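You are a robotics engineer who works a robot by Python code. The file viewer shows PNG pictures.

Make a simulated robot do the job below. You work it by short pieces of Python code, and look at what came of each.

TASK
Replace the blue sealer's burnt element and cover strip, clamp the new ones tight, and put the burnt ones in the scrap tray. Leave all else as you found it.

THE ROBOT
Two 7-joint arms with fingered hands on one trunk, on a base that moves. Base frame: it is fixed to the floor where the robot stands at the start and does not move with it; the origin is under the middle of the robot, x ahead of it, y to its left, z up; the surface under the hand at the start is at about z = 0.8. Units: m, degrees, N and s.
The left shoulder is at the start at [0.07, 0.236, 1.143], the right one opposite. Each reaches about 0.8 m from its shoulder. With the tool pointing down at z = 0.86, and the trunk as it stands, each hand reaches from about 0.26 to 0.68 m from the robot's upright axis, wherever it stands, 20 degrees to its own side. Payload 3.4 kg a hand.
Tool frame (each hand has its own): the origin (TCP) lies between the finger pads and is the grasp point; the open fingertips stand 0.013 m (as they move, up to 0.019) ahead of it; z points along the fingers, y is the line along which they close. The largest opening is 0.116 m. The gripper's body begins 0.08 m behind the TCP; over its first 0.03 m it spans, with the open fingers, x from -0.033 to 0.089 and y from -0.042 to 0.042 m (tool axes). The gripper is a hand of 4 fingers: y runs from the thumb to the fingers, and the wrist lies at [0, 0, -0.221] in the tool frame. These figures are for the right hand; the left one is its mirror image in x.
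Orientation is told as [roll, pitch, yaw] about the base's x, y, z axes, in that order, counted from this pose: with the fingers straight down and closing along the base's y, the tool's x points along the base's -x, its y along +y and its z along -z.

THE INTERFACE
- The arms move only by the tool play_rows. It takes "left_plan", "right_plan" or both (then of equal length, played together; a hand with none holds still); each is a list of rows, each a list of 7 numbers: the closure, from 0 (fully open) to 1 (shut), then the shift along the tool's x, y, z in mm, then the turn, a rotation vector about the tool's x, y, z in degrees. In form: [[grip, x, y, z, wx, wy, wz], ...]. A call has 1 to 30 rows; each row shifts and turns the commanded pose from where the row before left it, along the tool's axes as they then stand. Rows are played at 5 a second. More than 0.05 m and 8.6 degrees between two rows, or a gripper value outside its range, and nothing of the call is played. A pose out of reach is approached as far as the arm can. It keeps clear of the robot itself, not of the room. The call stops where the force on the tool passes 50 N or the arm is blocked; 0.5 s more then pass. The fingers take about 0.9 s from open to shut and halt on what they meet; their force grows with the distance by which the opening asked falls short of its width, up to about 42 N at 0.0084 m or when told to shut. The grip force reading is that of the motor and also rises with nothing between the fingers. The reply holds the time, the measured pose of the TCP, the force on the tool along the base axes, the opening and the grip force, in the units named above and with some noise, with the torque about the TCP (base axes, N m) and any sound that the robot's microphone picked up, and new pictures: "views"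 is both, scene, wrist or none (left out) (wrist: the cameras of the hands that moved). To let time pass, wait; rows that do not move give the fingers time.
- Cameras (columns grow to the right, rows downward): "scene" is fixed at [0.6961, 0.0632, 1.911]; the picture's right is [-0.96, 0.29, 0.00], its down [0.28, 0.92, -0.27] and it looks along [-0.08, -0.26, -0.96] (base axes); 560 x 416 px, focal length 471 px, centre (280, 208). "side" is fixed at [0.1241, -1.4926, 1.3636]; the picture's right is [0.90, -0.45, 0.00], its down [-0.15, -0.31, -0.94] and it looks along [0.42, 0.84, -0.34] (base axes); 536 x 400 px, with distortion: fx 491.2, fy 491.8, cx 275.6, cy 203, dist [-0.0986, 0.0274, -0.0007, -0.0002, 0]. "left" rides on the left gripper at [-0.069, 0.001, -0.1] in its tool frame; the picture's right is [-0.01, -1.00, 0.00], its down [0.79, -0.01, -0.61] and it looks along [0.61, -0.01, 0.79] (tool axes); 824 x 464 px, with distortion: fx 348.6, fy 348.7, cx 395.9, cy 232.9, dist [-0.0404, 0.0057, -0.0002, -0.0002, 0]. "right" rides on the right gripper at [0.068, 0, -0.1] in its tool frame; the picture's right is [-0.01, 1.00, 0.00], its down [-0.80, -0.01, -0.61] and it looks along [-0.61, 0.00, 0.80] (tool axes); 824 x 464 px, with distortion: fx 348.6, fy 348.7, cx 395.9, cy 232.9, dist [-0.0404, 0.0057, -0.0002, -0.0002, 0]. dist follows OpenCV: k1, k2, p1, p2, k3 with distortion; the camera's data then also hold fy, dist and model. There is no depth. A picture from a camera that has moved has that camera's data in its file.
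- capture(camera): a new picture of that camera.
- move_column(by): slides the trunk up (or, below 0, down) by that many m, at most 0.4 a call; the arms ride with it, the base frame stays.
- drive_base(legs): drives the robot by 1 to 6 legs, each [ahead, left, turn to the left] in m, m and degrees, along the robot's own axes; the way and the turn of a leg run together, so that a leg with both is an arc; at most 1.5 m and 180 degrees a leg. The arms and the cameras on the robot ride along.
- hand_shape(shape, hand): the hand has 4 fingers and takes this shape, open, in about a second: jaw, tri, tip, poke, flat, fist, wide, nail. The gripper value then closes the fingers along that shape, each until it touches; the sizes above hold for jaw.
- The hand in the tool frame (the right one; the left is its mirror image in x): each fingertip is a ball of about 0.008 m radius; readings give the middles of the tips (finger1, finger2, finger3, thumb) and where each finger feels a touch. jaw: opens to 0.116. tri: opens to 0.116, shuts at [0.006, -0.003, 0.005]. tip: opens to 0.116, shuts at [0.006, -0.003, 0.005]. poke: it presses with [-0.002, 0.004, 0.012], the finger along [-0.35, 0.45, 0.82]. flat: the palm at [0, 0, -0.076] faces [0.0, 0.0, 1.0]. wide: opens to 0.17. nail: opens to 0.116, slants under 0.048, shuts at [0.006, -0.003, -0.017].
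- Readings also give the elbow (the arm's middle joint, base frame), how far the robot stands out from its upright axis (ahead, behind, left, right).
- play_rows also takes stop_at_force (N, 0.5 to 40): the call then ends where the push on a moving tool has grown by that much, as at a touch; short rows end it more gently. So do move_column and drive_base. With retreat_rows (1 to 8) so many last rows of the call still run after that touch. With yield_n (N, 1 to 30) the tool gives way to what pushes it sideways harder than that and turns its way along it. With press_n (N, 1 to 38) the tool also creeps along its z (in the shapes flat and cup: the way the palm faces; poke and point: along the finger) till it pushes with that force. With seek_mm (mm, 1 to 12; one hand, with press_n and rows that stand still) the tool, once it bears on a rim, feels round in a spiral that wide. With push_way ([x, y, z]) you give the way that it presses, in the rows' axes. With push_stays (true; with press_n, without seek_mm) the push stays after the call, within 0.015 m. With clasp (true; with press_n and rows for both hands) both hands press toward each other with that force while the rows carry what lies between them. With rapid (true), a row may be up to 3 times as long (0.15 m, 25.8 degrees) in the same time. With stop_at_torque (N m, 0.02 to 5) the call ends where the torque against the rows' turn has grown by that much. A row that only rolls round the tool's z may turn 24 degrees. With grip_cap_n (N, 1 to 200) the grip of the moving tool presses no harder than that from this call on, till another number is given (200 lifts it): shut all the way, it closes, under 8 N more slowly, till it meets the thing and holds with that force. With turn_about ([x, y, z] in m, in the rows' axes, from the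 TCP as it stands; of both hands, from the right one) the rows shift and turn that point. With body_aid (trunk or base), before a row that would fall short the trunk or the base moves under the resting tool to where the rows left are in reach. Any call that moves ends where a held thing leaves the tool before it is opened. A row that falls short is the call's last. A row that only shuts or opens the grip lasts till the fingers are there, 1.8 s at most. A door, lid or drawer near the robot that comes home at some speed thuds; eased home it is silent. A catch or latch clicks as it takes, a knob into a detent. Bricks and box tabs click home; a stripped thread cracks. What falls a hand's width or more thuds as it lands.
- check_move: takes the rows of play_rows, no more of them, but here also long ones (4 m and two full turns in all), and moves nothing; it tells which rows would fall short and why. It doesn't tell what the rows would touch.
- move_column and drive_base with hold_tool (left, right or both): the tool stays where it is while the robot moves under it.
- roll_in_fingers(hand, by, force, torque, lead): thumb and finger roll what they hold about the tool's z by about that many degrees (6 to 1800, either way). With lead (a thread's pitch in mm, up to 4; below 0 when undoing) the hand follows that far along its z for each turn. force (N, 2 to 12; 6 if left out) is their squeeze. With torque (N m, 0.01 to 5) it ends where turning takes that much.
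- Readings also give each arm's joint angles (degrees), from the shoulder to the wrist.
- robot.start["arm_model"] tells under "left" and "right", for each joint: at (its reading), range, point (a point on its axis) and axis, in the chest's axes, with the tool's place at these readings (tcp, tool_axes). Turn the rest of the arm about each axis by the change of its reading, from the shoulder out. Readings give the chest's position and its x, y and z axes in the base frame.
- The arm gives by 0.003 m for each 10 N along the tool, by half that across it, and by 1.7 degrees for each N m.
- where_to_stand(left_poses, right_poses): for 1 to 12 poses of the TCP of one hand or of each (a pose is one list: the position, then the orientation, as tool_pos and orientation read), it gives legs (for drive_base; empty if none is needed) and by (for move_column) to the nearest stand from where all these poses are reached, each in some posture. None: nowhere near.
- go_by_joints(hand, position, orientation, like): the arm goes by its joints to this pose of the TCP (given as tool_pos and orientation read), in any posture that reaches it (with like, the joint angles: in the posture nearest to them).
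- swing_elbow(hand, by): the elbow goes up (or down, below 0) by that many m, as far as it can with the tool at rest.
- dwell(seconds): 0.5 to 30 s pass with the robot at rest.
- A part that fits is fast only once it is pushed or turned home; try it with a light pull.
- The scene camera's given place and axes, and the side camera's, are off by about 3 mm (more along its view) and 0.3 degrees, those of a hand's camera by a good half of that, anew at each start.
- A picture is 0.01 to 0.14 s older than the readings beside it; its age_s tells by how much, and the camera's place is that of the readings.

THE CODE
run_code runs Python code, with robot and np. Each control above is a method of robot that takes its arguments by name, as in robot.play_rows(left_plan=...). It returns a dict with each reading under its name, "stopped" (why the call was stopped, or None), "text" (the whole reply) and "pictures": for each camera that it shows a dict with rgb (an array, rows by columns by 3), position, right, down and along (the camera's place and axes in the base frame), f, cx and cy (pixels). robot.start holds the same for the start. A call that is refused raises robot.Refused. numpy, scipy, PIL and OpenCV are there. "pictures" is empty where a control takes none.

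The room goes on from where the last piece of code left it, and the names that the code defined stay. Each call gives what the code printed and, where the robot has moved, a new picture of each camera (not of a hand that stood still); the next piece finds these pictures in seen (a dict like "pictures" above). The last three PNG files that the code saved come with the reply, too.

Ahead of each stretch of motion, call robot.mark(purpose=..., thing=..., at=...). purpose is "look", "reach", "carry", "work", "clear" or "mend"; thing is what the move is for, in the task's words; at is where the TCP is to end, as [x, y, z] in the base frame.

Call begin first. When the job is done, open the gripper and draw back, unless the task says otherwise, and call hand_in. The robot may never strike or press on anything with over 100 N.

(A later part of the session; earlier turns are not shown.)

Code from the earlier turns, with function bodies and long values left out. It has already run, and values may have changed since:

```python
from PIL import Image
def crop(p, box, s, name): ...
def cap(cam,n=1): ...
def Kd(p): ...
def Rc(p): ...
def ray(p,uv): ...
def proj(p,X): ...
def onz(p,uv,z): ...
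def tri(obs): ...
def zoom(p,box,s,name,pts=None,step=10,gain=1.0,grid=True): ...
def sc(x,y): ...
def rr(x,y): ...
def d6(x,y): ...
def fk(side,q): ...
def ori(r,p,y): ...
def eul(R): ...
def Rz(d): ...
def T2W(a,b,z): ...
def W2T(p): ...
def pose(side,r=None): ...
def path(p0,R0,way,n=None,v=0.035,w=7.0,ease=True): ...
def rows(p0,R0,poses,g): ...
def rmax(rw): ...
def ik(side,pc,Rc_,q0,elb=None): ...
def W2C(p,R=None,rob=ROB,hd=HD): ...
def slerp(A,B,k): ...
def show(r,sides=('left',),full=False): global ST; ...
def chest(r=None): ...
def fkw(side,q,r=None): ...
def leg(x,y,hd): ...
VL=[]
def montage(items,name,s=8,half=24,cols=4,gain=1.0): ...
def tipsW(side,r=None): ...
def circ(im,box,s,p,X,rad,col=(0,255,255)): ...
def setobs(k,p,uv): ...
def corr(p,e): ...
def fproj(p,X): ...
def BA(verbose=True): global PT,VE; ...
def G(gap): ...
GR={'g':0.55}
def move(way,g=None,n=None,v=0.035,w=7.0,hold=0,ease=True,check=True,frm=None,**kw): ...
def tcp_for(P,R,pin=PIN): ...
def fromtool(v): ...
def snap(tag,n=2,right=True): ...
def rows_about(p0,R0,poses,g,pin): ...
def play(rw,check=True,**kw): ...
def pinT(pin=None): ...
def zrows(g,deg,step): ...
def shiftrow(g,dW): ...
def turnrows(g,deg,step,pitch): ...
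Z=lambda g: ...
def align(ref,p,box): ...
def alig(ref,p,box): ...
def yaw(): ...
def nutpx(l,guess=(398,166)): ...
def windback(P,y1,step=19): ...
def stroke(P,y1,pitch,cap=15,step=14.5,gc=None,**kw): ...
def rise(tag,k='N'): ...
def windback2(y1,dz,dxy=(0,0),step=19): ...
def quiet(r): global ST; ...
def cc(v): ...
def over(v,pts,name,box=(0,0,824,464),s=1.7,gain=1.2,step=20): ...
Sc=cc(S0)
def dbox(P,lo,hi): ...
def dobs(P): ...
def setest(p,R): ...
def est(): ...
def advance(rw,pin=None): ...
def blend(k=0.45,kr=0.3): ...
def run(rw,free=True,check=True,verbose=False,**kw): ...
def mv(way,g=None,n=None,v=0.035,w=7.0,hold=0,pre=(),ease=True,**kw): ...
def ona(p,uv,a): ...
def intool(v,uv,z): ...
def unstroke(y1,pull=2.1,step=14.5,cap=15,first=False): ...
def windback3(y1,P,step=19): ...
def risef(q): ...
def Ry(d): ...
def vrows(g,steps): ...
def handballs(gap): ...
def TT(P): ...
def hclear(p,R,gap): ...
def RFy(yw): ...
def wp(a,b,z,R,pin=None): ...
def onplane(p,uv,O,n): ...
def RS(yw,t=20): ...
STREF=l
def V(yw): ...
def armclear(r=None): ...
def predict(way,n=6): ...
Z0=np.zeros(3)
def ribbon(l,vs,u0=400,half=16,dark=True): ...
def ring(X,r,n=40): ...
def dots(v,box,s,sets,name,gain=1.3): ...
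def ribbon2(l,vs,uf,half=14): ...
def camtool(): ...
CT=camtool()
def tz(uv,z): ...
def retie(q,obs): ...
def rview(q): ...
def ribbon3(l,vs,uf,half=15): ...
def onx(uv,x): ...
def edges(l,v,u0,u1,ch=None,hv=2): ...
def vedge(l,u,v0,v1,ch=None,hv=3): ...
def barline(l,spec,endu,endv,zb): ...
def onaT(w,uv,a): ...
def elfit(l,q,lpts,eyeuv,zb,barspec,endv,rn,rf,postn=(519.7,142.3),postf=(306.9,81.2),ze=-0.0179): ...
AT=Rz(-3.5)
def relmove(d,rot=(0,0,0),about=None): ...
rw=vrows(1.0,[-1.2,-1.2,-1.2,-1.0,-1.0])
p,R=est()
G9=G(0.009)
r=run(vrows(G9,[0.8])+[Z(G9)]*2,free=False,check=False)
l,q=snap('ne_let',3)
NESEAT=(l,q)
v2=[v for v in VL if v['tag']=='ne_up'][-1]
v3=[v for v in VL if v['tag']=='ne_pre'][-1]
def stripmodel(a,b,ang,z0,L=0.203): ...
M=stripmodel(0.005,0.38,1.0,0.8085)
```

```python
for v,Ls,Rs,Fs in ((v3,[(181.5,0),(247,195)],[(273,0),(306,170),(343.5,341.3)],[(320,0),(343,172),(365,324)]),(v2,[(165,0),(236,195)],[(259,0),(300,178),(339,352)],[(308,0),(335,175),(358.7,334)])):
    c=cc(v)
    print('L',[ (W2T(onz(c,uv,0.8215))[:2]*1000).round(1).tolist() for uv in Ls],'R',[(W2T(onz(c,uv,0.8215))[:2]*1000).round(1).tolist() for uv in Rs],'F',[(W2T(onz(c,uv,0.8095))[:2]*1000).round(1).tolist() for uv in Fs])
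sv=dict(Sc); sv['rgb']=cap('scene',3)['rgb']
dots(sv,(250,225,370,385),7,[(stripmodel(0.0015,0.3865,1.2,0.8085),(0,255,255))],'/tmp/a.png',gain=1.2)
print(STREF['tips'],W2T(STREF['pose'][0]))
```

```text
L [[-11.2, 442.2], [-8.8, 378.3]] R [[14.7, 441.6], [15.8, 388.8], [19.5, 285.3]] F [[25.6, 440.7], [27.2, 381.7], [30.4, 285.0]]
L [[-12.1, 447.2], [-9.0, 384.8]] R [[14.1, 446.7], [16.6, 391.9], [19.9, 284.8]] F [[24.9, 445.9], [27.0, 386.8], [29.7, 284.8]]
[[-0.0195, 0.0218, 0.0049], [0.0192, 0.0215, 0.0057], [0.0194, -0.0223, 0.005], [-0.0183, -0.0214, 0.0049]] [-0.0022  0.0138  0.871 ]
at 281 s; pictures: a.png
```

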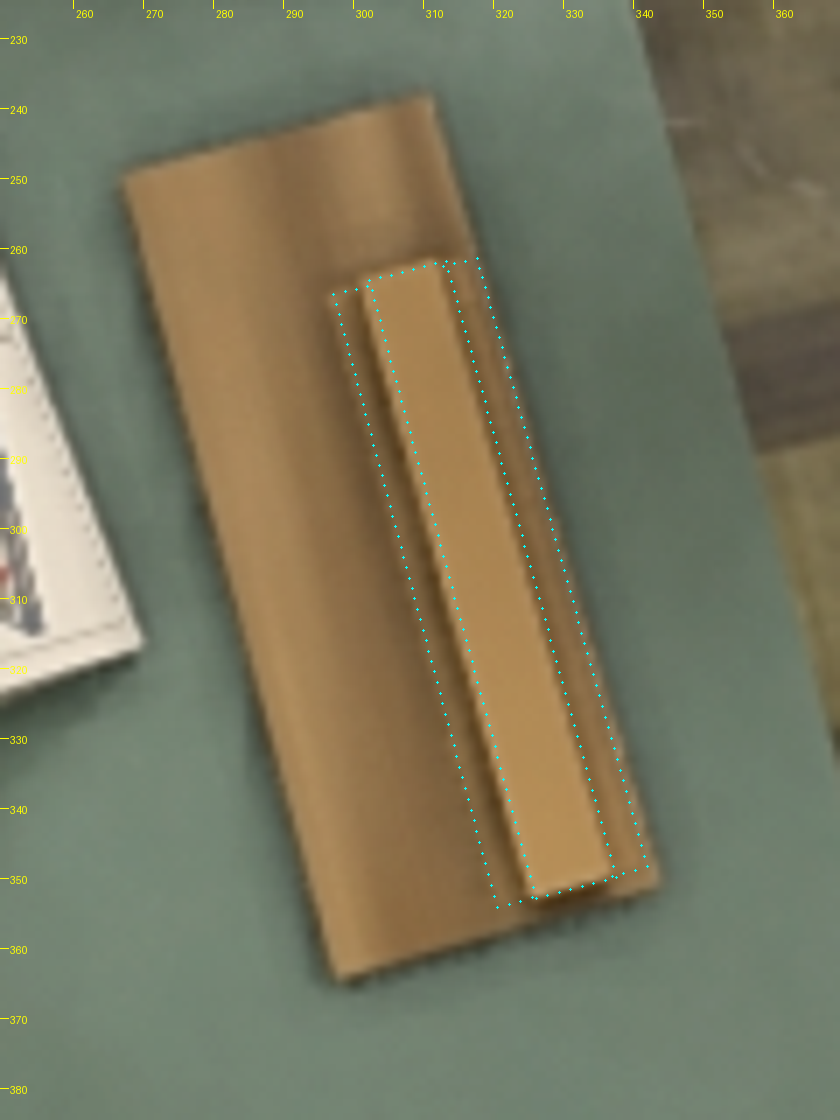

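```python
RS2=ori(0,0,86.5+1.9)
p,R=est(); pT=W2T(p)
r=mv([wp(pT[0],pT[1]+0.002,0.872,R,Z0)],g=G(0.012),n=2,free=False) if False else None
robot.mark(purpose='reach',thing='new cover strip',at=[float(x) for x in T2W(0.0034,0.389,0.8225)])
way=[wp(pT[0],pT[1]+0.002,0.873,R,Z0),wp(0.0,0.07,0.893,R,Z0),wp(0.003,0.28,0.882,RS2,Z0),wp(0.0034,0.389,0.853,RS2,Z0)]
r=mv(way,g=([0,0.15,0.7,1],[G9,G9,0.3,0.0]),v=0.035)
r=robot.hand_shape(shape='tip',hand='left'); quiet(r); GR['g']=0
G34=G(0.034)
r=mv([wp(0.0034,0.389,0.840,RS2,Z0)],g=G34,n=4)
l,q=snap('ns_pre',2)
print(r['left_fingertips'])
Image.fromarray(l['rgb']).resize((1648,928)).save('/tmp/a.png')
```

```text
t 284.4 None pin [  2.7 408.  848.1] [-0.2, 0.3, 88.5] F [0.3, 0.4, 0.6] Tq [-0.02, 0.0, -0.03] gf 0.1 q4 64.8 []
   meas-est mm [-0.   0.   0.2] deg [-0.31 -0.19  0.1 ]
t 285.3 None pin [  2.7 407.9 848.3] [-0.2, 0.0, 88.3] F [-0.3, 0.3, -0.1] Tq [0.0, 0.04, 0.04] gf 0.1 q4 65.1 []
t 286.7 None pin [  2.8 407.7 835.5] [-0.2, 0.0, 88.4] F [-0.5, -0.3, -0.2] Tq [0.0, 0.0, 0.01] gf 2.8 q4 64.2 []
   meas-est mm [-0.  -0.3  0.5] deg [-0.01 -0.2  -0.  ]
[[-0.0191, 0.0288, 0.0047], [0.0191, 0.0291, 0.0056], [0.0191, -0.0293, 0.0049], [-0.0188, -0.0277, 0.0042]]
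at 287 s; pictures: scene, left, side, a.png
```

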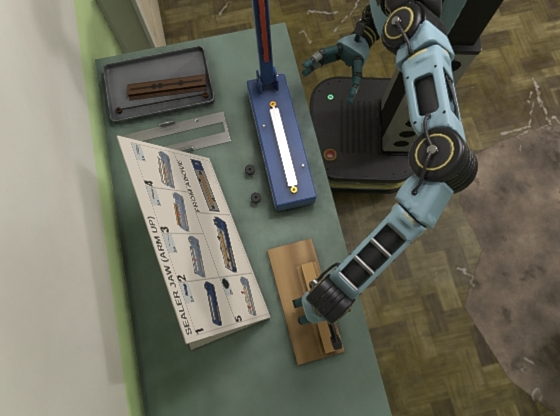

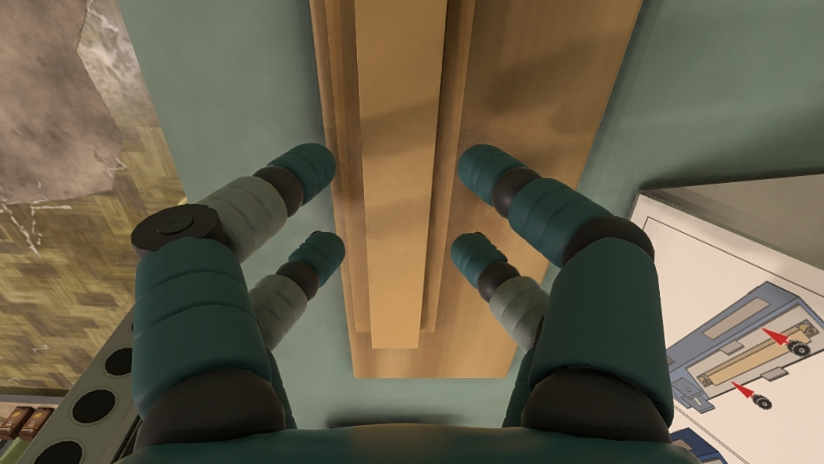

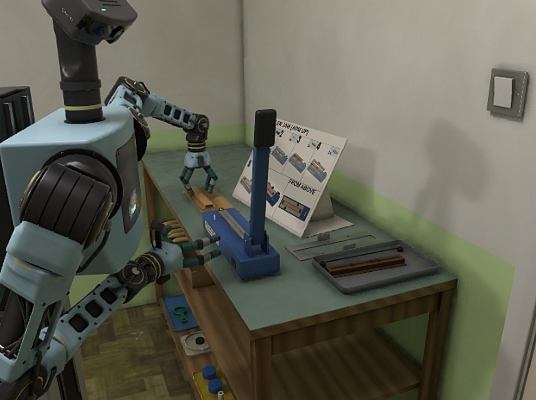

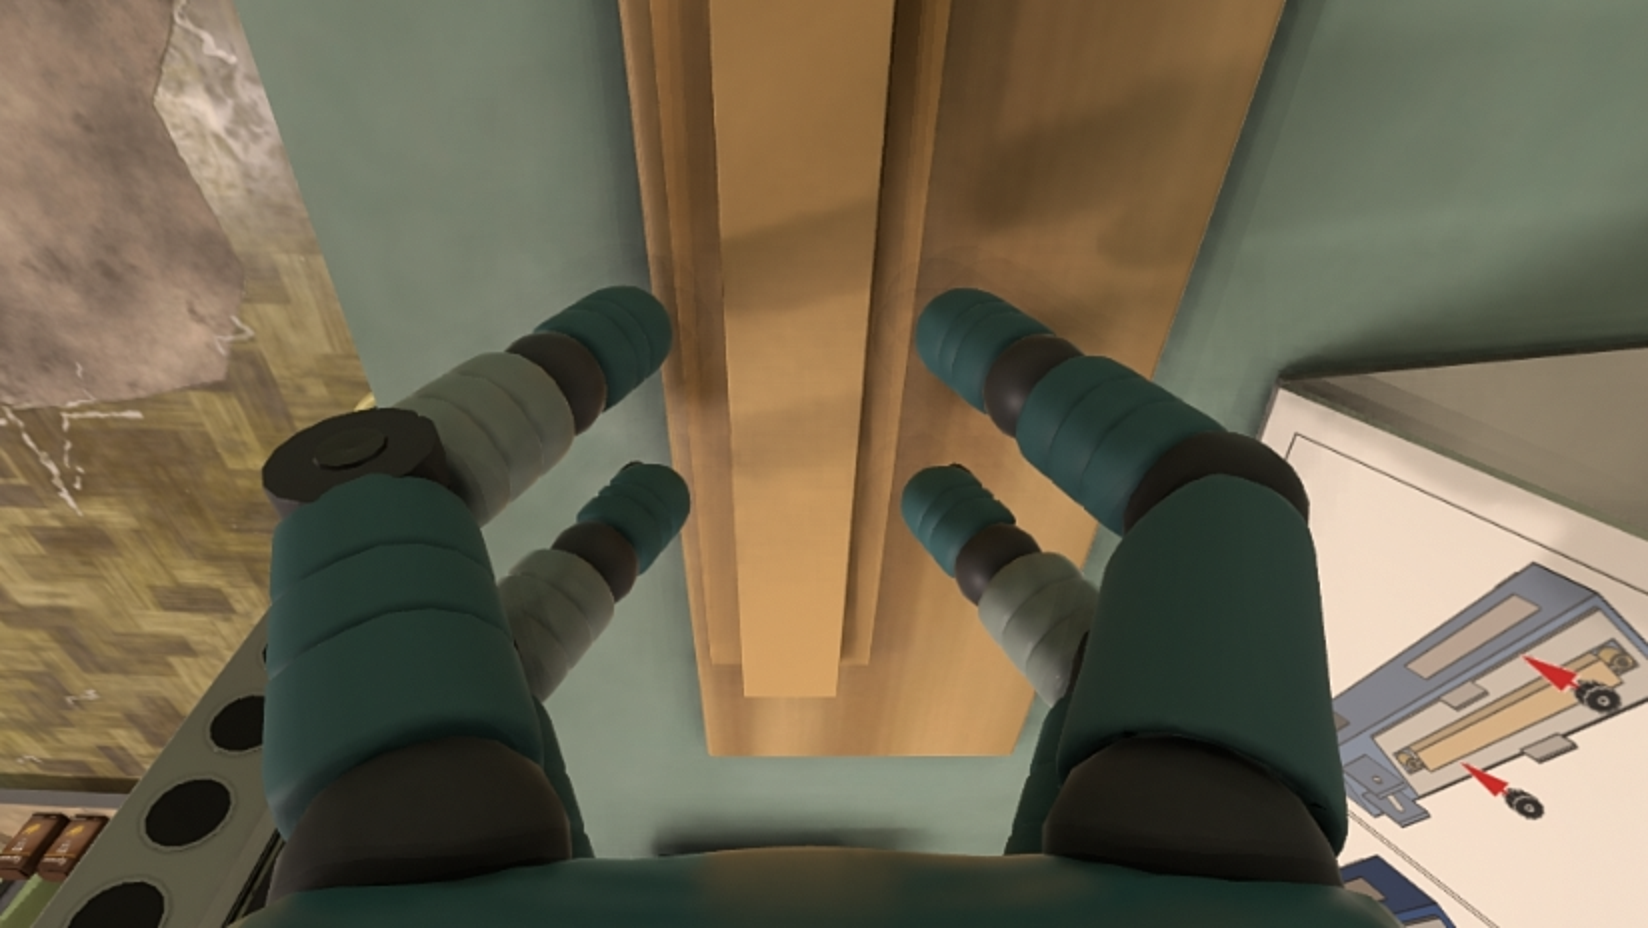

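```python
def hatline(l,spec,endu,endv,zb,wid=None,ch=(1,1,1),hw=4):
    for it in range(3 if wid else 1):
        P_=[];Wd=[]
        for v,ul,ur in spec:
            a=tz((edges(l,v,ul-hw,ul+hw,ch),v),zb); b=tz((edges(l,v,ur-hw,ur+hw,ch),v),zb); P_.append((a+b)/2); Wd.append(abs(a[1]-b[1]))
        if wid and it<2: zb=-0.1006+(zb+0.1006)*wid/np.mean(Wd)
    P_=np.array(P_); k=np.polyfit(P_[:,0],P_[:,1],1); ve=vedge(l,endu,endv-hw,endv+hw,ch)
    print('z',round(zb*1000,2),'y0',round(k[1]*1000,2),'ang',round(np.degrees(k[0]),2),'end',(tz((endu,ve),zb)[0]*1000).round(2),'w',(np.array(Wd)*1000).round(1),'y',(P_[:,1]*1000).round(2))
    return k,zb,tz((endu,ve),zb)[0]
hatline(STREF,[(10,349,457),(60,351,452),(110,354,447),(210,360,437),(300,365,428),(375,370,421)],380,384,0.001)
k,zb,xe=hatline(l,[(10,355,446),(60,357,442),(110,360,438),(210,365,430),(290,369,423),(340,372,419)],395,348,0.019)
print(r['left_finger_gap'])
```

```text
z 1.0 y0 -0.08 ang 0.03 end 111.38 w [26.8 26.8 26.8 26.8 26.6 26.8] y [-0.15 -0.14 -0.11 -0.    0.04 -0.09]
z 19.0 y0 0.3 ang 0.08 end 104.15 w [26.9 26.9 26.9 26.7 26.8 26.5] y [0.19 0.29 0.25 0.29 0.4  0.43]
0.0375
at 287 s; pictures: none, as the robot has not moved
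```

```python
p,R=est(); G33=G(0.033)
rw=vrows(G33,[-5,-5,-4,-2,-1,-1,-1,-1]); rw[0][2]+=0.35
r=run(rw,stop_at_force=1.5,grip_cap_n=8,check=False,free=False)
l,q=snap('ns_touch',2)
print(r['left_fingertips'],r['left_finger_gap'])
k,zb,xe=hatline(l,[(10,349,457),(60,351,452),(110,354,447),(210,360,437),(300,365,428),(365,370,421)],395,377,0.001,wid=0.0268)
```

```text
t 288.8 stopped in row 8 (left hand): the force on the tool changed by as much as was asked; the commanded pose now lies on the row's line, as far along as the tool got pin [  3.8 408.  817.5] [-0.2, 0.0, 88.4] F [0.3, 0.8, 0.1] Tq [0.02, 0.03, 0.0] gf 0.1 q4 63.1 []
[[-0.0187, 0.0252, 0.0046], [0.02, 0.024, 0.0039], [0.0189, -0.0244, 0.0033], [-0.0195, -0.025, 0.0042]] 0.0349
z 0.91 y0 0.07 ang 0.15 end 103.68 w [26.9 26.8 26.9 26.9 26.7 26.6] y [-0.07 -0.11 -0.09  0.15  0.18  0.28]
at 289 s; pictures: scene, left, side
```

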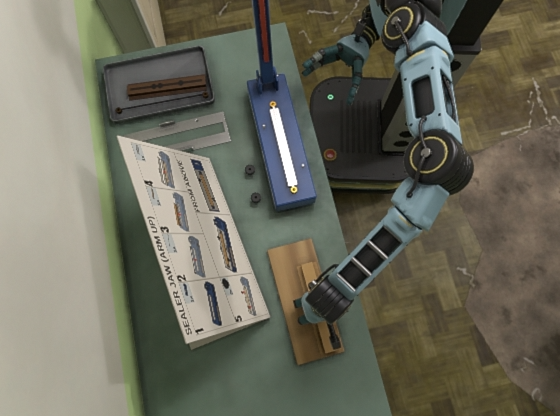

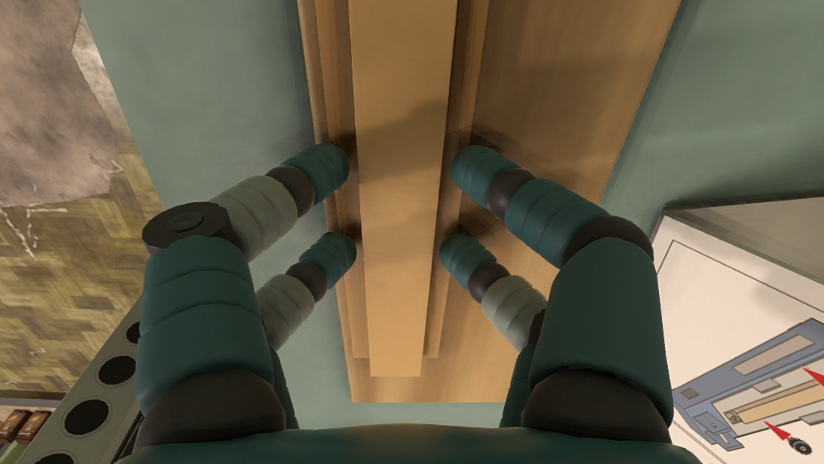

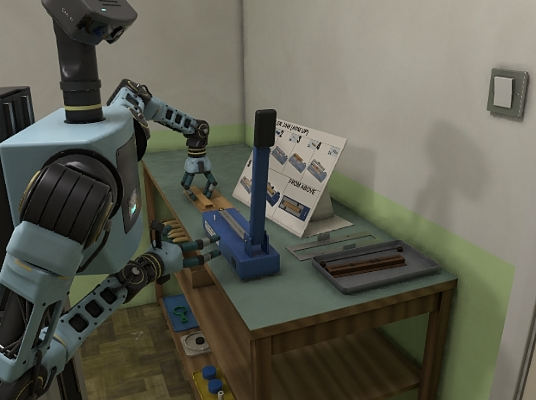

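```python
r=run([Z(1.0)]*5,grip_cap_n=8,check=False,free=False)
print(r['left_fingertips'],r['left_finger_gap'],r.get('left_touch'))
tc=r.get('left_touch')
if r['left_grasp_force']>6.5 and tc and all(x is not None for x in tc):
    robot.mark(purpose='carry',thing='new cover strip',at=[float(x) for x in T2W(-0.0029,0.0056,0.871)])
    r=run(vrows(1.0,[2,3,5,5]),check=False)
    print(r['left_fingertips'],r['left_finger_gap'],r.get('left_touch'))
l,q=snap('ns_up',2)
SSPEC=[(10,349,457),(60,351,452),(110,354,447),(210,360,437),(300,365,428),(365,369,421)]
k,zb,xe=hatline(l,SSPEC,395,377,0.001,wid=0.0268)
```

```text
t 290.6 None pin [  3.9 408.  817.8] [-0.3, -0.1, 88.3] F [0.17, 0.18, 0.43] Tq [0.05, -0.02, -0.03] gf 7.9 q4 63.2 []
[[-0.0182, 0.0225, 0.0049], [0.0191, 0.0219, 0.0054], [0.0184, -0.0216, 0.0051], [-0.0194, -0.023, 0.004]] 0.029 [[-0.019, 0.0236, 0.0146], [0.0188, 0.0242, 0.0136], [0.019, -0.0244, 0.0142], [-0.0186, -0.0236, 0.0135]]
t 291.9 None pin [  1.8 406.8 831.8] [-0.2, 0.0, 88.3] F [0.2, -0.8, -0.1] Tq [-0.02, 0.02, -0.02] gf 7.9 q4 64.1 []
   meas-est mm [-1.1 -1.1 -0.7] deg [-0.   -0.14 -0.1 ]
[[-0.0191, 0.0203, 0.0051], [0.0191, 0.0219, 0.0054], [0.0192, -0.0228, 0.0057], [-0.0189, -0.0194, 0.0039]] 0.0277 [[-0.0136, 0.0231, 0.0136], [0.021, 0.0236, 0.014], [0.0166, -0.025, 0.0137], [-0.0185, -0.015, 0.0049]]
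z 1.57 y0 -0.39 ang 0.62 end 103.83 w [26.2 27.4 27.2 26.7 26.6 26.6] y [-0.67 -0.88 -1.04 -0.77 -0.02  0.87]
at 292 s; pictures: scene, left, side
```

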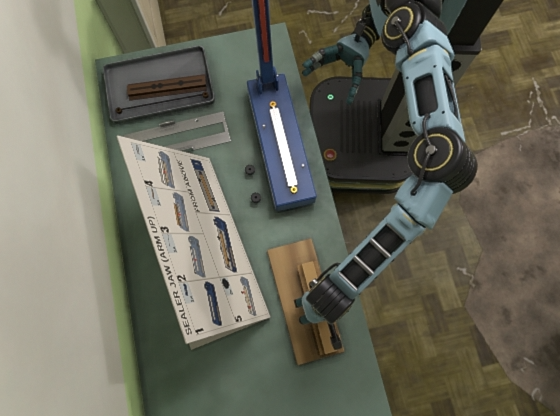

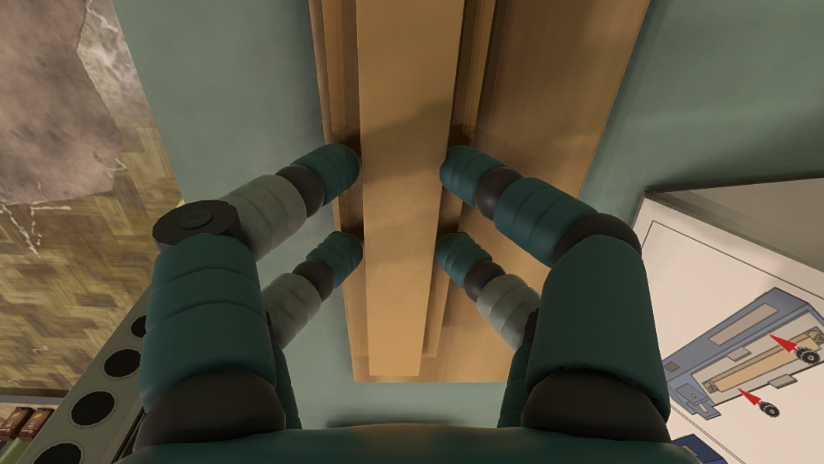

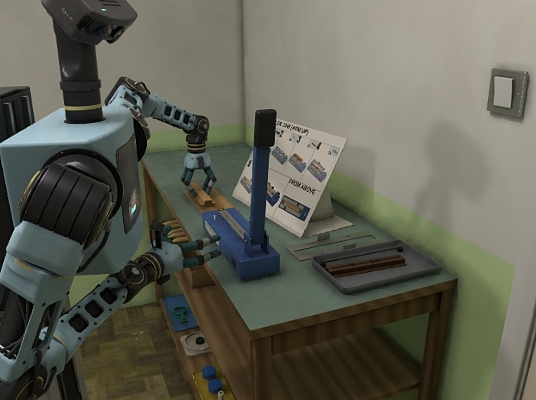

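```python
for v in VL:
    if v['tag'].startswith('st_'): print(v['tag'],np.round(np.array(v['tips'])*1000,1).tolist(), W2T(v['pose'][0]).round(4))
l,q=snap('ns_up',3)
old=[v for v in VL if v['tag']=='st_mid'][-1]
a=zoom(l,(280,0,530,400),3,'/tmp/_a.bmp',gain=1.4,step=20); b=zoom(old,(280,0,530,400),3,'/tmp/_a.bmp',gain=1.6,step=20)
M=Image.new('RGB',(1500,1200)); M.paste(a,(0,0)); M.paste(b,(750,0)); M.save('/tmp/a.png')
print(r['text'])
```

```text
st_pre [[-18.5, 27.2, 4.7], [18.4, 27.6, 5.9], [19.1, -25.7, 3.8], [-17.9, -27.2, 5.4]] [-0.0029  0.0143  0.9061]
st_grip [[-19.3, 22.4, 4.1], [18.0, 5.5, 4.8], [18.7, -8.7, 5.4], [-18.1, -21.0, 3.8]] [-0.0022  0.0153  0.8808]
st_up [[-18.7, 10.9, 2.4], [19.1, 3.4, 4.8], [19.8, -6.9, 3.7], [-18.4, -14.6, 1.9]] [-0.0023  0.0152  0.9155]
st_back [[-18.7, 10.9, 2.4], [19.1, 3.4, 4.8], [19.8, -6.9, 3.7], [-17.9, -14.3, 3.2]] [-0.003   0.0149  0.8877]
st_at2 [[-18.7, 23.8, 4.9], [18.8, 23.8, 5.1], [18.8, -24.9, 3.6], [-18.2, -23.9, 4.2]] [-0.0022  0.0139  0.8708]
st_grip2 [[-19.5, 21.8, 4.9], [19.2, 21.5, 5.7], [19.4, -22.3, 5.0], [-18.3, -21.4, 4.9]] [-0.0022  0.0138  0.871 ]
st_up2 [[-19.5, 21.8, 4.9], [19.2, 21.5, 5.7], [19.4, -22.3, 5.0], [-18.3, -21.4, 4.9]] [-0.0028  0.0138  0.9056]
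st_mid [[-18.6, 20.9, 5.5], [18.7, 21.5, 3.6], [19.4, -22.3, 5.0], [-18.1, -20.0, 4.0]] [ 0.2136 -0.1687  0.8832]
st_tray [[-18.8, 19.7, 3.8], [18.5, 19.7, 4.0], [19.7, -18.9, 4.0], [-18.1, -20.0, 4.0]] [ 0.2398 -0.252   0.82  ]
st_left [[-18.8, 26.5, 4.2], [19.5, 27.2, 4.2], [18.7, -26.5, 4.3], [-17.8, -26.6, 4.4]] [ 0.2399 -0.2517  0.8459]
clock: 291.9
left_tool_pos: [0.587, 0.0239, 0.8368]
left_orientation: [-0.2, 0.0, 88.3]
left_contact_force: [0.2, -0.8, -0.1]
left_ft_torque: [-0.02, 0.02, -0.02]
left_finger_gap: 0.0277
left_grasp_force: 7.9
left_shape: tip
left_fingertips: [[-0.0191, 0.0203, 0.0051], [0.0191, 0.0219, 0.0054], [0.0192, -0.0228, 0.0057], [-0.0189, -0.0194, 0.0039]]
left_touch: [[-0.0136, 0.0231, 0.0136], [0.021, 0.0236, 0.014], [0.0166, -0.025, 0.0137], [-0.0185, -0.015, 0.0049]]
left_joint angles: [41.3, 105.5, -78.7, 64.1, -61.1, 64.0, -29.9]
left_elbow: [0.354, -0.1305, 1.1785]
right_tool_pos: [0.407, -0.478, 0.8926]
right_orientation: [21.5, 89.0, -120.9]
right_contact_force: [-0.2, -0.1, 1.2]
right_ft_torque: [-0.01, 0.02, 0.0]
right_finger_gap: 0.1157
right_grasp_force: 0.1
right_shape: jaw
right_fingertips: [[0.0189, 0.0661, 0.0051], [-0.0186, 0.0665, 0.0045], [-0.0189, -0.0659, 0.005], [0.019, -0.0656, 0.0055]]
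right_joint angles: [-28.8, 11.1, -65.4, 117.7, -67.4, -8.2, 135.2]
right_elbow: [0.0158, -0.8312, 0.8966]
left joints allow a turn about the tool's z of: [140.0, -210.0]
trunk travel left (down, up): [-0.648, 0.292]
robot x, y, heading: [0.1518, -0.5968, -18.7]
stands out: [0.282, 0.263, 0.825, 0.33]
chest position: [0.1502, -0.5964, 1.1419]
chest axes: [[0.9483, -0.3175, -0.0002], [0.3175, 0.9483, -0.0023], [0.0009, 0.0021, 1.0]]
at 292 s; pictures: a.png
```

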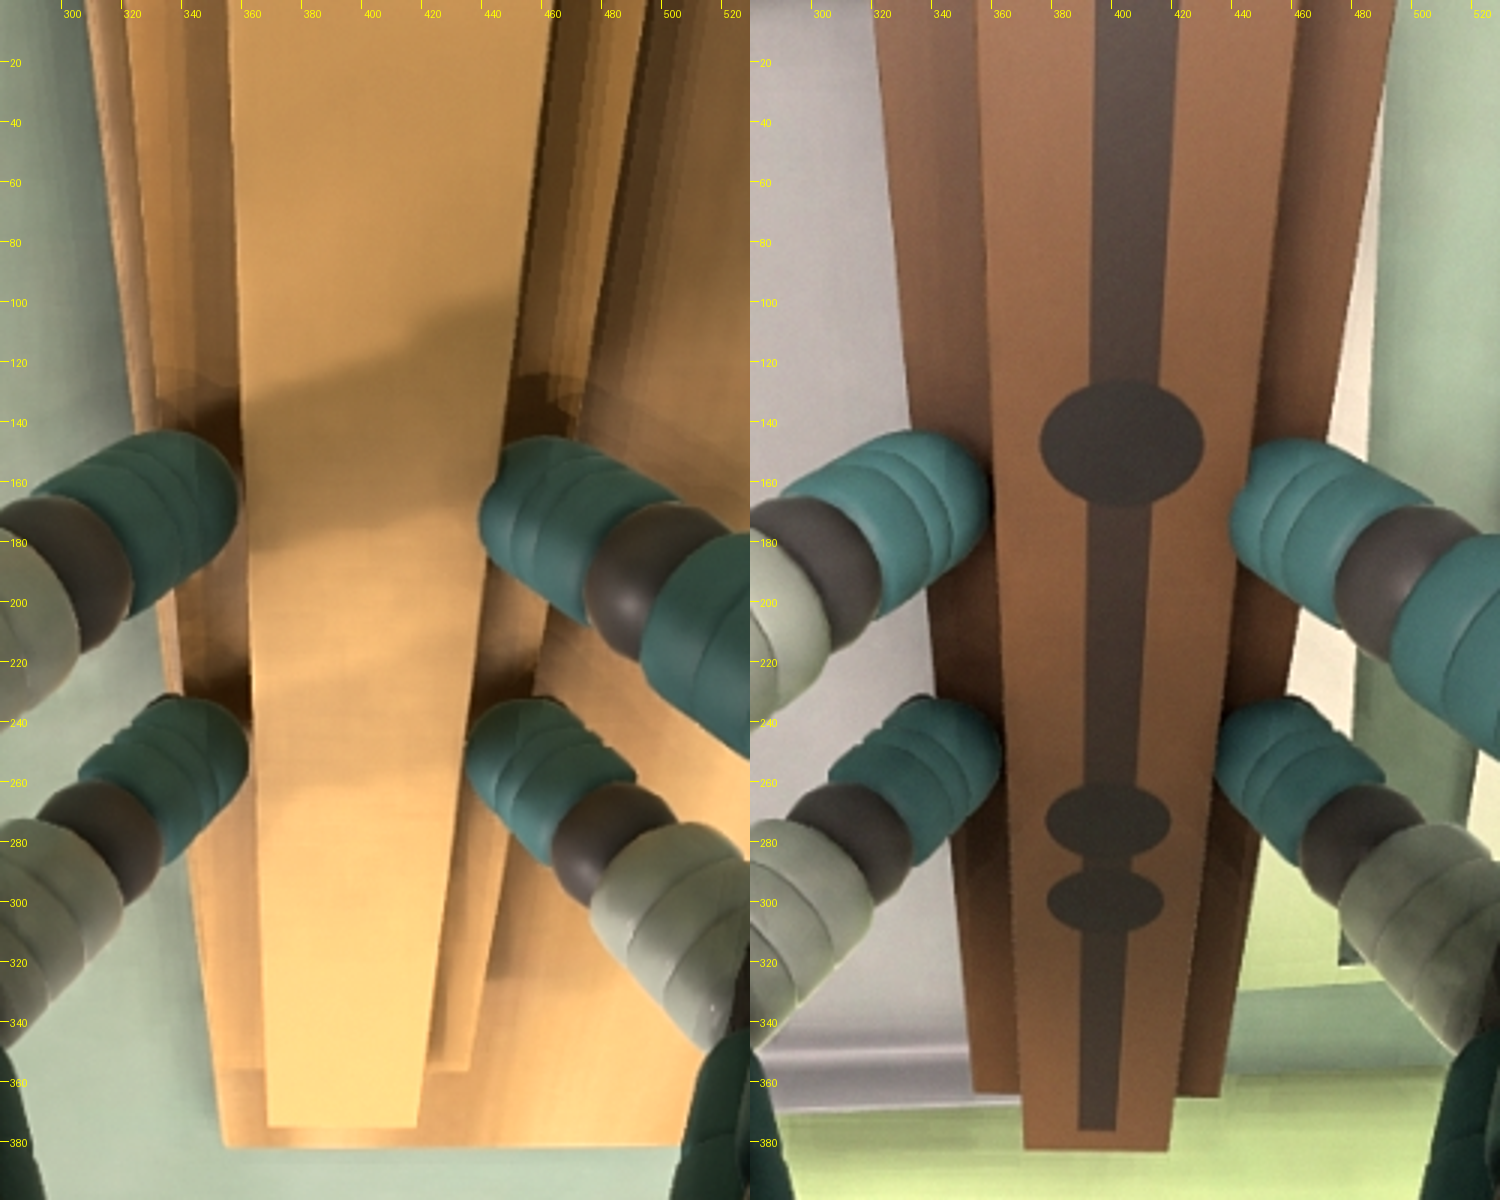

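```python
r=run(vrows(1.0,[1.5,1.5,2,3]),check=False,grip_cap_n=12)
print(r['left_fingertips'],r['left_finger_gap'],r.get('left_touch'))
l,q=snap('ns_up2',2)
SSPEC=[(10,354,460),(60,356,455),(110,358,450),(210,362,439),(300,366,428),(365,368,420)]
k,zb,xe=hatline(l,SSPEC,395,376,0.001,wid=0.0268,hw=6)
zoom(l,(280,0,530,400),3,'/tmp/a.png',gain=1.4,step=20)
```

```text
t 293.0 None pin [  2.7 408.1 840.5] [-0.3, 0.0, 88.3] F [0.4, 0.2, 0.3] Tq [0.02, 0.0, 0.01] gf 11.8 q4 64.5 []
   meas-est mm [0.3 0.7 0.3] deg [-0.01 -0.2  -0.07]
[[-0.0191, 0.0203, 0.0051], [0.0191, 0.0219, 0.0054], [0.0192, -0.0228, 0.0057], [-0.0185, -0.0206, 0.0026]] 0.0285 [[-0.0132, 0.0231, 0.0138], [0.021, 0.0239, 0.0139], [0.017, -0.0234, 0.0129], [-0.0182, -0.0153, 0.0039]]
z 1.34 y0 -0.58 ang 0.96 end 103.32 w [27.  26.8 26.9 26.7 26.7 26.7] y [-1.62 -1.43 -1.24 -0.67  0.15  0.99]
at 293 s; pictures: scene, left, side, a.png
```

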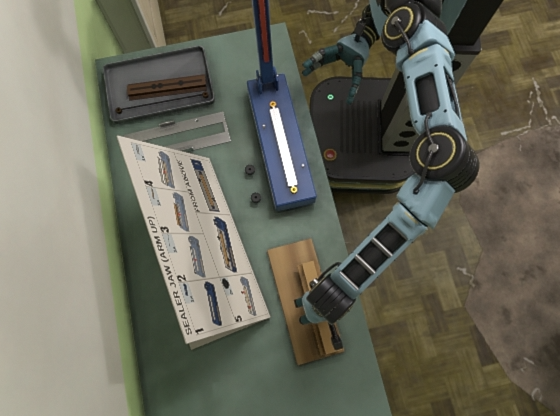

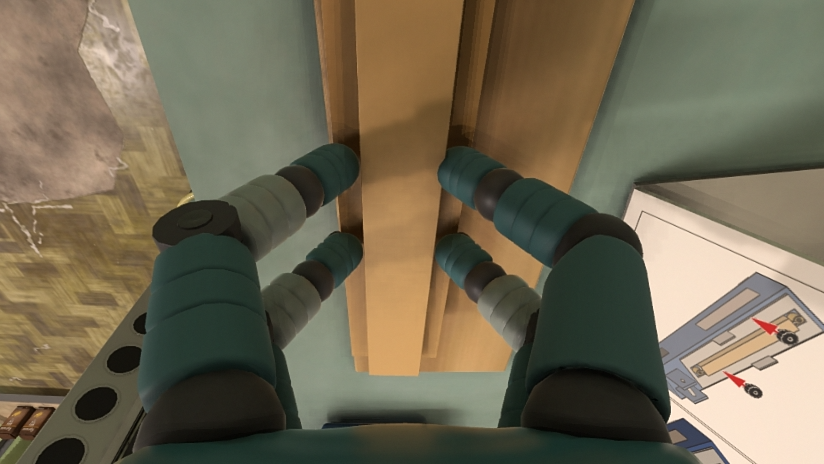

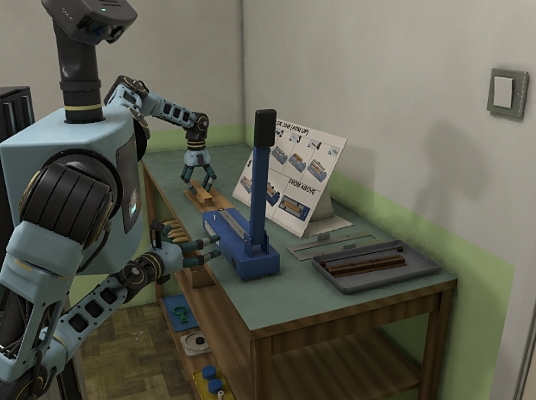

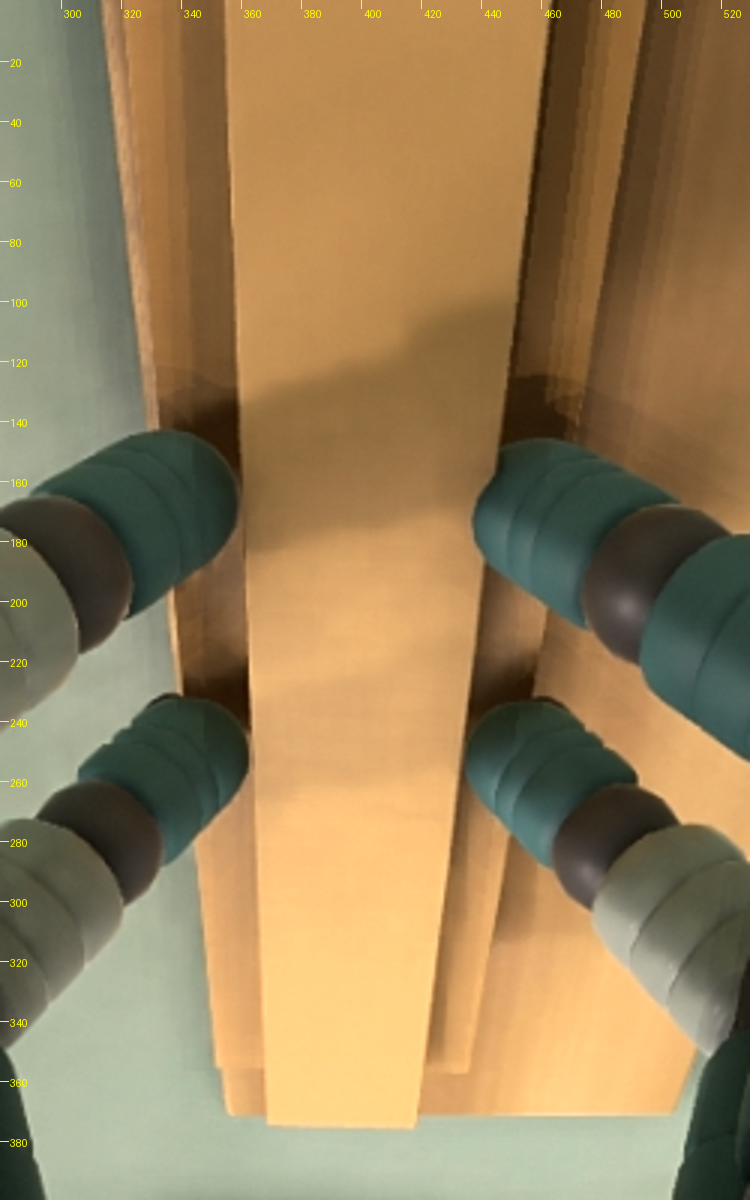

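```python
RS3=ori(0,0,87.45)
way=[wp(0.0028,0.378,0.872,est()[1],Z0),wp(0.002,0.30,0.902,RS3,Z0),wp(-0.001,0.10,0.907,RS3,Z0),wp(-0.0025,0.018,0.901,RS3,Z0),wp(-0.0025,0.0057,0.889,RS3,Z0)]
r=mv(way,g=1.0,v=0.025,hold=1)
print(r['left_fingertips'],r['left_finger_gap'],r.get('left_touch'))
l,q=snap('ns_over',3)
k,zb,xe=hatline(l,SSPEC,395,376,0.001,wid=0.0268,hw=6)
a=zoom(l,(200,0,600,430),2,'/tmp/_a.bmp',gain=1.3,step=20); b=zoom(NESEAT[0],(200,0,600,430),2,'/tmp/_a.bmp',gain=1.3,step=20)
M=Image.new('RGB',(1600,860)); M.paste(a,(0,0)); M.paste(b,(800,0)); M.save('/tmp/a.png')
zoom(q,(280,40,560,180),5.5,'/tmp/b.png',gain=1.4)
```

```text
t 297.4 None pin [ -2.5  23.1 884.5] [0.3, -0.1, 87.5] F [-0.4, -0.5, -0.6] Tq [0.01, 0.0, 0.02] gf 12.1 q4 135.6 []
   meas-est mm [ 0.3 -1.6  0.5] deg [0.11 0.3  0.05]
[[-0.0186, 0.0194, 0.0032], [0.0188, 0.0195, 0.0048], [0.0183, -0.0196, 0.0034], [-0.0194, -0.0196, 0.0032]] 0.027 [[-0.0194, 0.0124, 0.0041], [0.0186, 0.0132, 0.0046], [0.0192, -0.0135, 0.0039], [-0.0195, -0.0141, 0.0027]]
z 2.33 y0 -0.19 ang 0.16 end 100.2 w [27.1 27.1 27.  26.7 26.5 26.3] y [-0.33 -0.36 -0.32 -0.15 -0.08  0.07]
at 297 s; pictures: scene, left, side, a.png, b.png
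```

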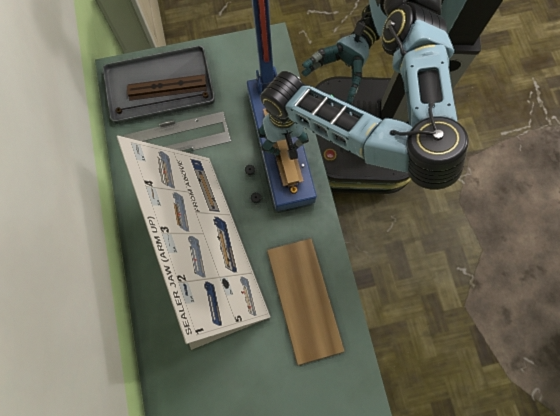

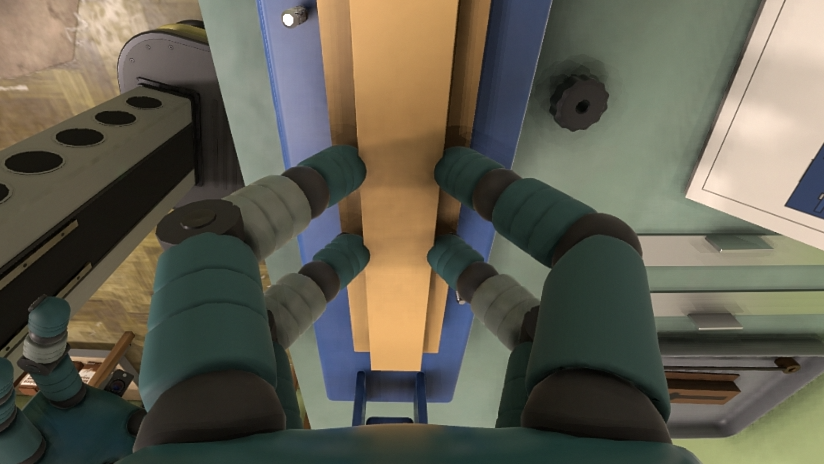

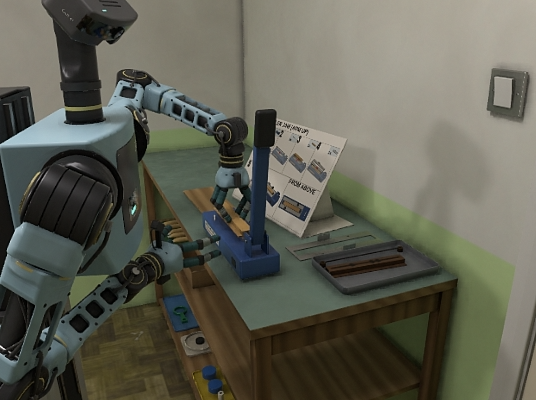

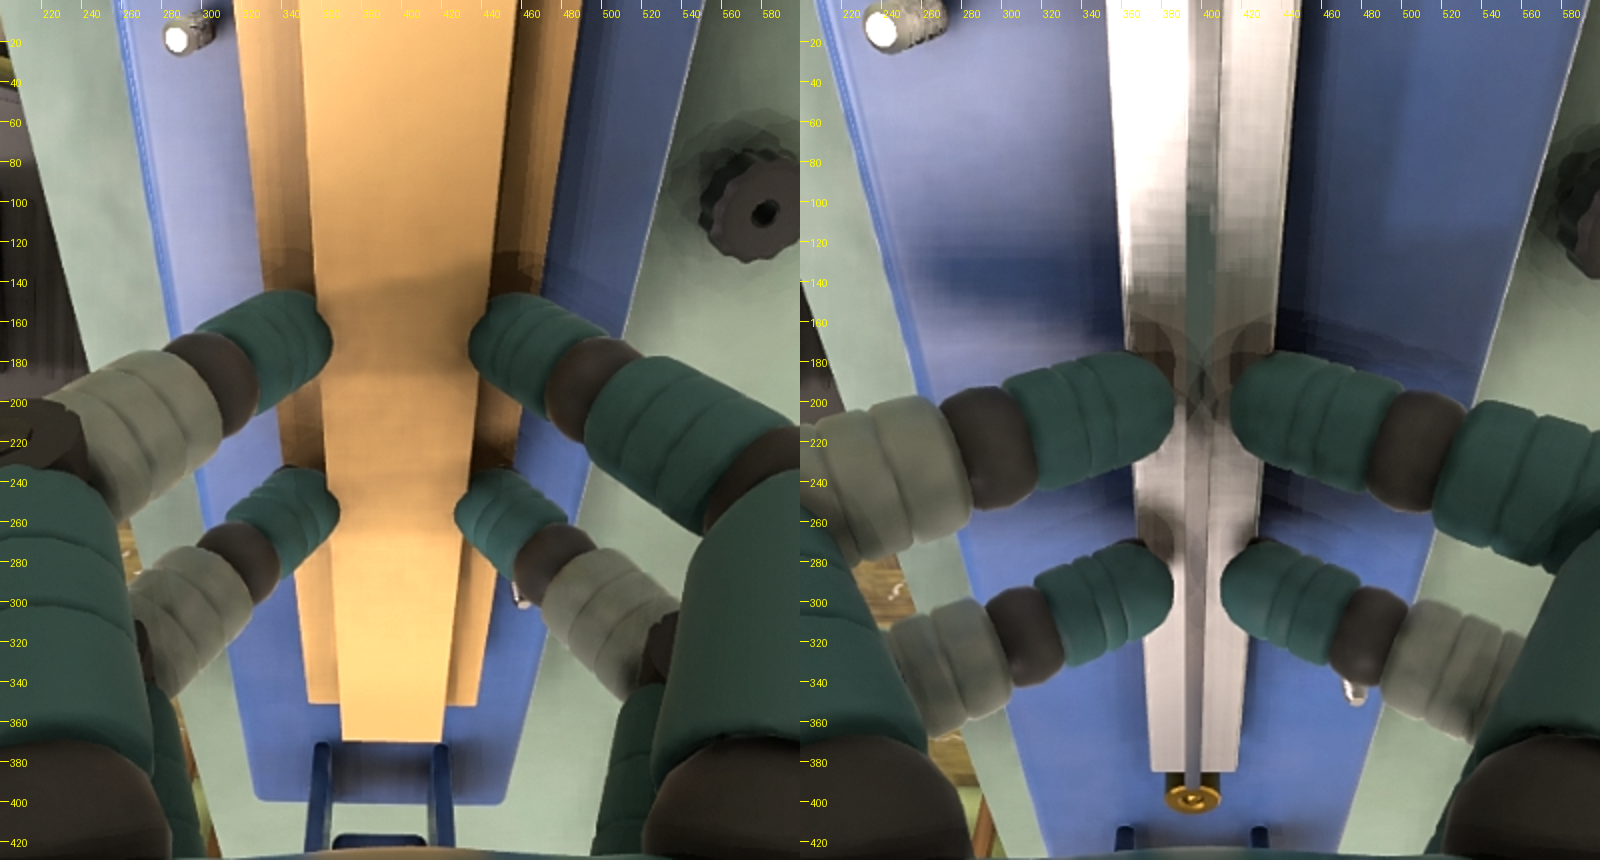

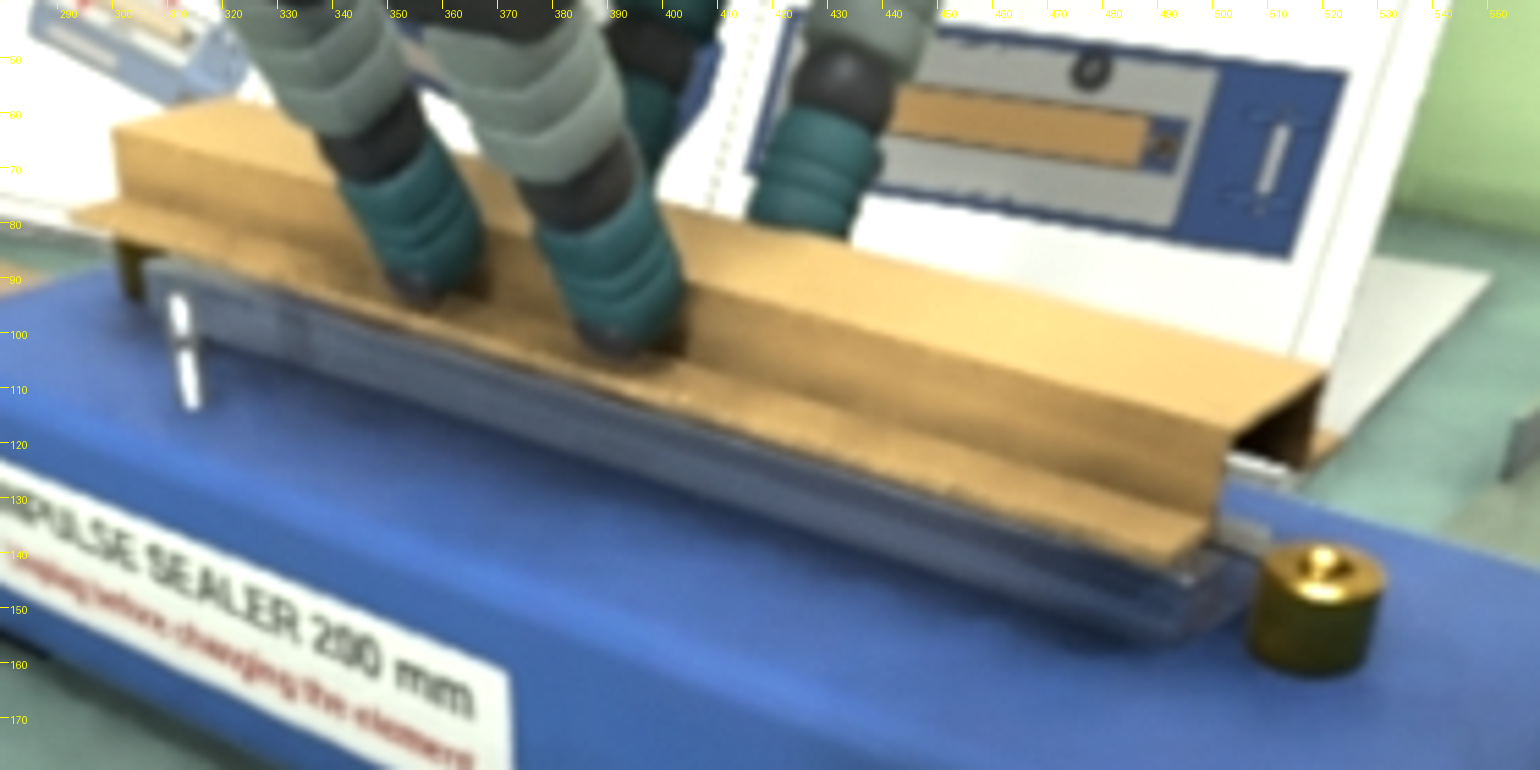

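```python
BL=(-1,0,1)
def hat3(l,spec,endu,endv,wid=0.0268,hw=6):
    P_=[]
    for v,ul,ur in spec:
        a=tz((edges(l,v,ul-hw,ul+hw),v),0); b=tz((edges(l,v,ur-hw,ur+hw),v),0); s=wid/abs(a[1]-b[1]); P_.append(CT['position']+((a+b)/2-CT['position'])*s)
    P_=np.array(P_); ky=np.polyfit(P_[:,0],P_[:,1],1); kz=np.polyfit(P_[:,0],P_[:,2],1)
    ve=vedge(l,endu,endv-hw,endv+hw); e=tz((endu,ve),np.polyval(kz,0.103))
    print('hat y0 %.2f ang %.2f z0 %.2f pitch %.2f end %.1f'%(ky[1]*1e3,np.degrees(ky[0]),kz[1]*1e3,np.degrees(kz[0]),e[0]*1e3),(P_[:,2]*1e3).round(1))
    return ky,kz,e
def baseline(l,zb,vs=(10,50,90,130,345,365),half=0.0455,wid=None,k0=(0,0)):
    out=[]
    for it in range(3):
        P_=[];Wd=[]
        xs=np.linspace(-0.08,0.2,200)
        for v in vs:
            e=[]
            for s in (1,-1):
                c=fproj(CT,np.c_[xs,np.polyval(k0,xs)+s*half,np.full(200,zb)]); u=int(round(np.interp(v,c[:,1],c[:,0])))
                e.append(tz((edges(l,v,u-8,u+8,(0,1,-1),hv=1),v),zb))
            P_.append((e[0]+e[1])/2); Wd.append(abs(e[0][1]-e[1][1]))
        P_=np.array(P_); k0=np.polyfit(P_[:,0],P_[:,1],1); half=np.mean(Wd)/2
        if wid and it<2: zb=-0.1006+(zb+0.1006)*wid/np.mean(Wd); half=wid/2
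    print('base z %.2f y0 %.2f ang %.2f'%(zb*1e3,k0[1]*1e3,np.degrees(k0[0])),(np.array(Wd)*1e3).round(1),(P_[:,1]*1e3).round(2))
    return k0,zb
for tag,sp,ev,zb in (('ne_over',[(10,375,457),(60,376,452),(110,377,448),(160,378,443),(325,381,425),(340,381,424),(353,381,422)],360,0.0073),('ne_over3',[(10,355,447),(60,357,443),(110,360,439),(160,362,436),(330,373,421),(350,374,420),(368,375,418)],380,-0.0045)):
    v=[x for x in VL if x['tag']==tag][-1]; k,xe,wd,_=barline(v,sp,412,ev,zb); print(tag,'bar y0 %.2f ang %.2f'%(k[1]*1e3,np.degrees(k[0]))); baseline(v,zb+0.0095,k0=k,vs=(10,50,90,130,370,390))
baseline(STREF,0.014,vs=(10,50,90,130,370,390)); hat3(STREF,[(10,349,457),(60,351,452),(110,354,447),(210,360,437),(300,365,428),(375,370,421)],380,384)
SSPEC=[(10,350,457),(60,353,452),(110,355,447),(210,361,437),(300,366,428),(360,369,421)]
ky,kz,e=hat3(l,SSPEC,395,370)
baseline(l,0.032,vs=(10,50,90,130,370,385))
```

```text
ne_over bar y0 -3.42 ang 0.26
base z 16.80 y0 -3.20 ang 0.27 [96.  95.9 95.9 96.  95.2 95.2] [-3.52 -3.44 -3.35 -3.35 -2.62 -2.52]
ne_over3 bar y0 0.18 ang -0.25
base z 5.00 y0 0.32 ang -0.23 [95.9 95.8 95.7 95.7 94.9 94.5] [ 0.56  0.54  0.54  0.4  -0.11 -0.16]
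base z 14.00 y0 0.05 ang -0.03 [95.6 95.6 95.6 95.6 95.3 95.1] [ 0.14  0.05  0.06  0.04 -0.03  0.  ]
hat y0 -0.08 ang 0.03 z0 1.14 pitch 0.07 end 111.8 [1.  0.9 1.  1.1 1.9 0.9]
hat y0 -0.20 ang 0.12 z0 2.35 pitch 1.08 end 103.3 [1.1 1.2 1.6 2.5 3.4 3.9]
base z 32.00 y0 0.20 ang 1.08 [95.4 95.3 95.3 95.3 95.1 95.1] [-0.96 -0.7  -0.48 -0.2   2.96  3.41]
at 297 s; pictures: none, as the robot has not moved
```

```python
w=rview(q); a0=-0.0029
def da(x): return -(np.polyval(ky,x)-(0.00003+np.radians(1.07)*x))
for nm,uv,x,off in (('A top near',(502.7,119.3),0.103,-0.0134),('A top far',(520,106.5),0.103,0.0134),('A flange',(491.5,142),0.103,-0.0245),('B top near',(300.3,63.3),-0.1,-0.0134),('B flange',(292,78.5),-0.1,-0.0245)):
    print(nm,(onaT(w,uv,a0+da(x)+off)*1000).round(1))
for nm,uv,off in (('bar A near',(495.3,145.3),-0.0108),('bar A far',(510,135.2),0.0108),('bar B near',(305.8,87.3),-0.0108),('eye A',(519.6,142.8),0),('eye B',(306.2,81.8),0)): print(nm,(onaT(w,uv,a0+off)*1000).round(1))
```

```text
A top near [-14.4 -99.9 884. ]
A top far [ 12.4 -98.5 885.1]
A flange [ -25.5 -100.3  872.8]
B top near [-17.7 100.2 889.2]
B flange [-28.8 100.5 878.1]
bar A near [-13.7 -97.8 866. ]
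bar A far [  7.9 -97.5 866.2]
bar B near [-13.7 103.  866.8]
eye A [  -2.9 -109.4  867.6]
eye B [ -2.9 116.5 867.4]
at 297 s; pictures: none, as the robot has not moved
```

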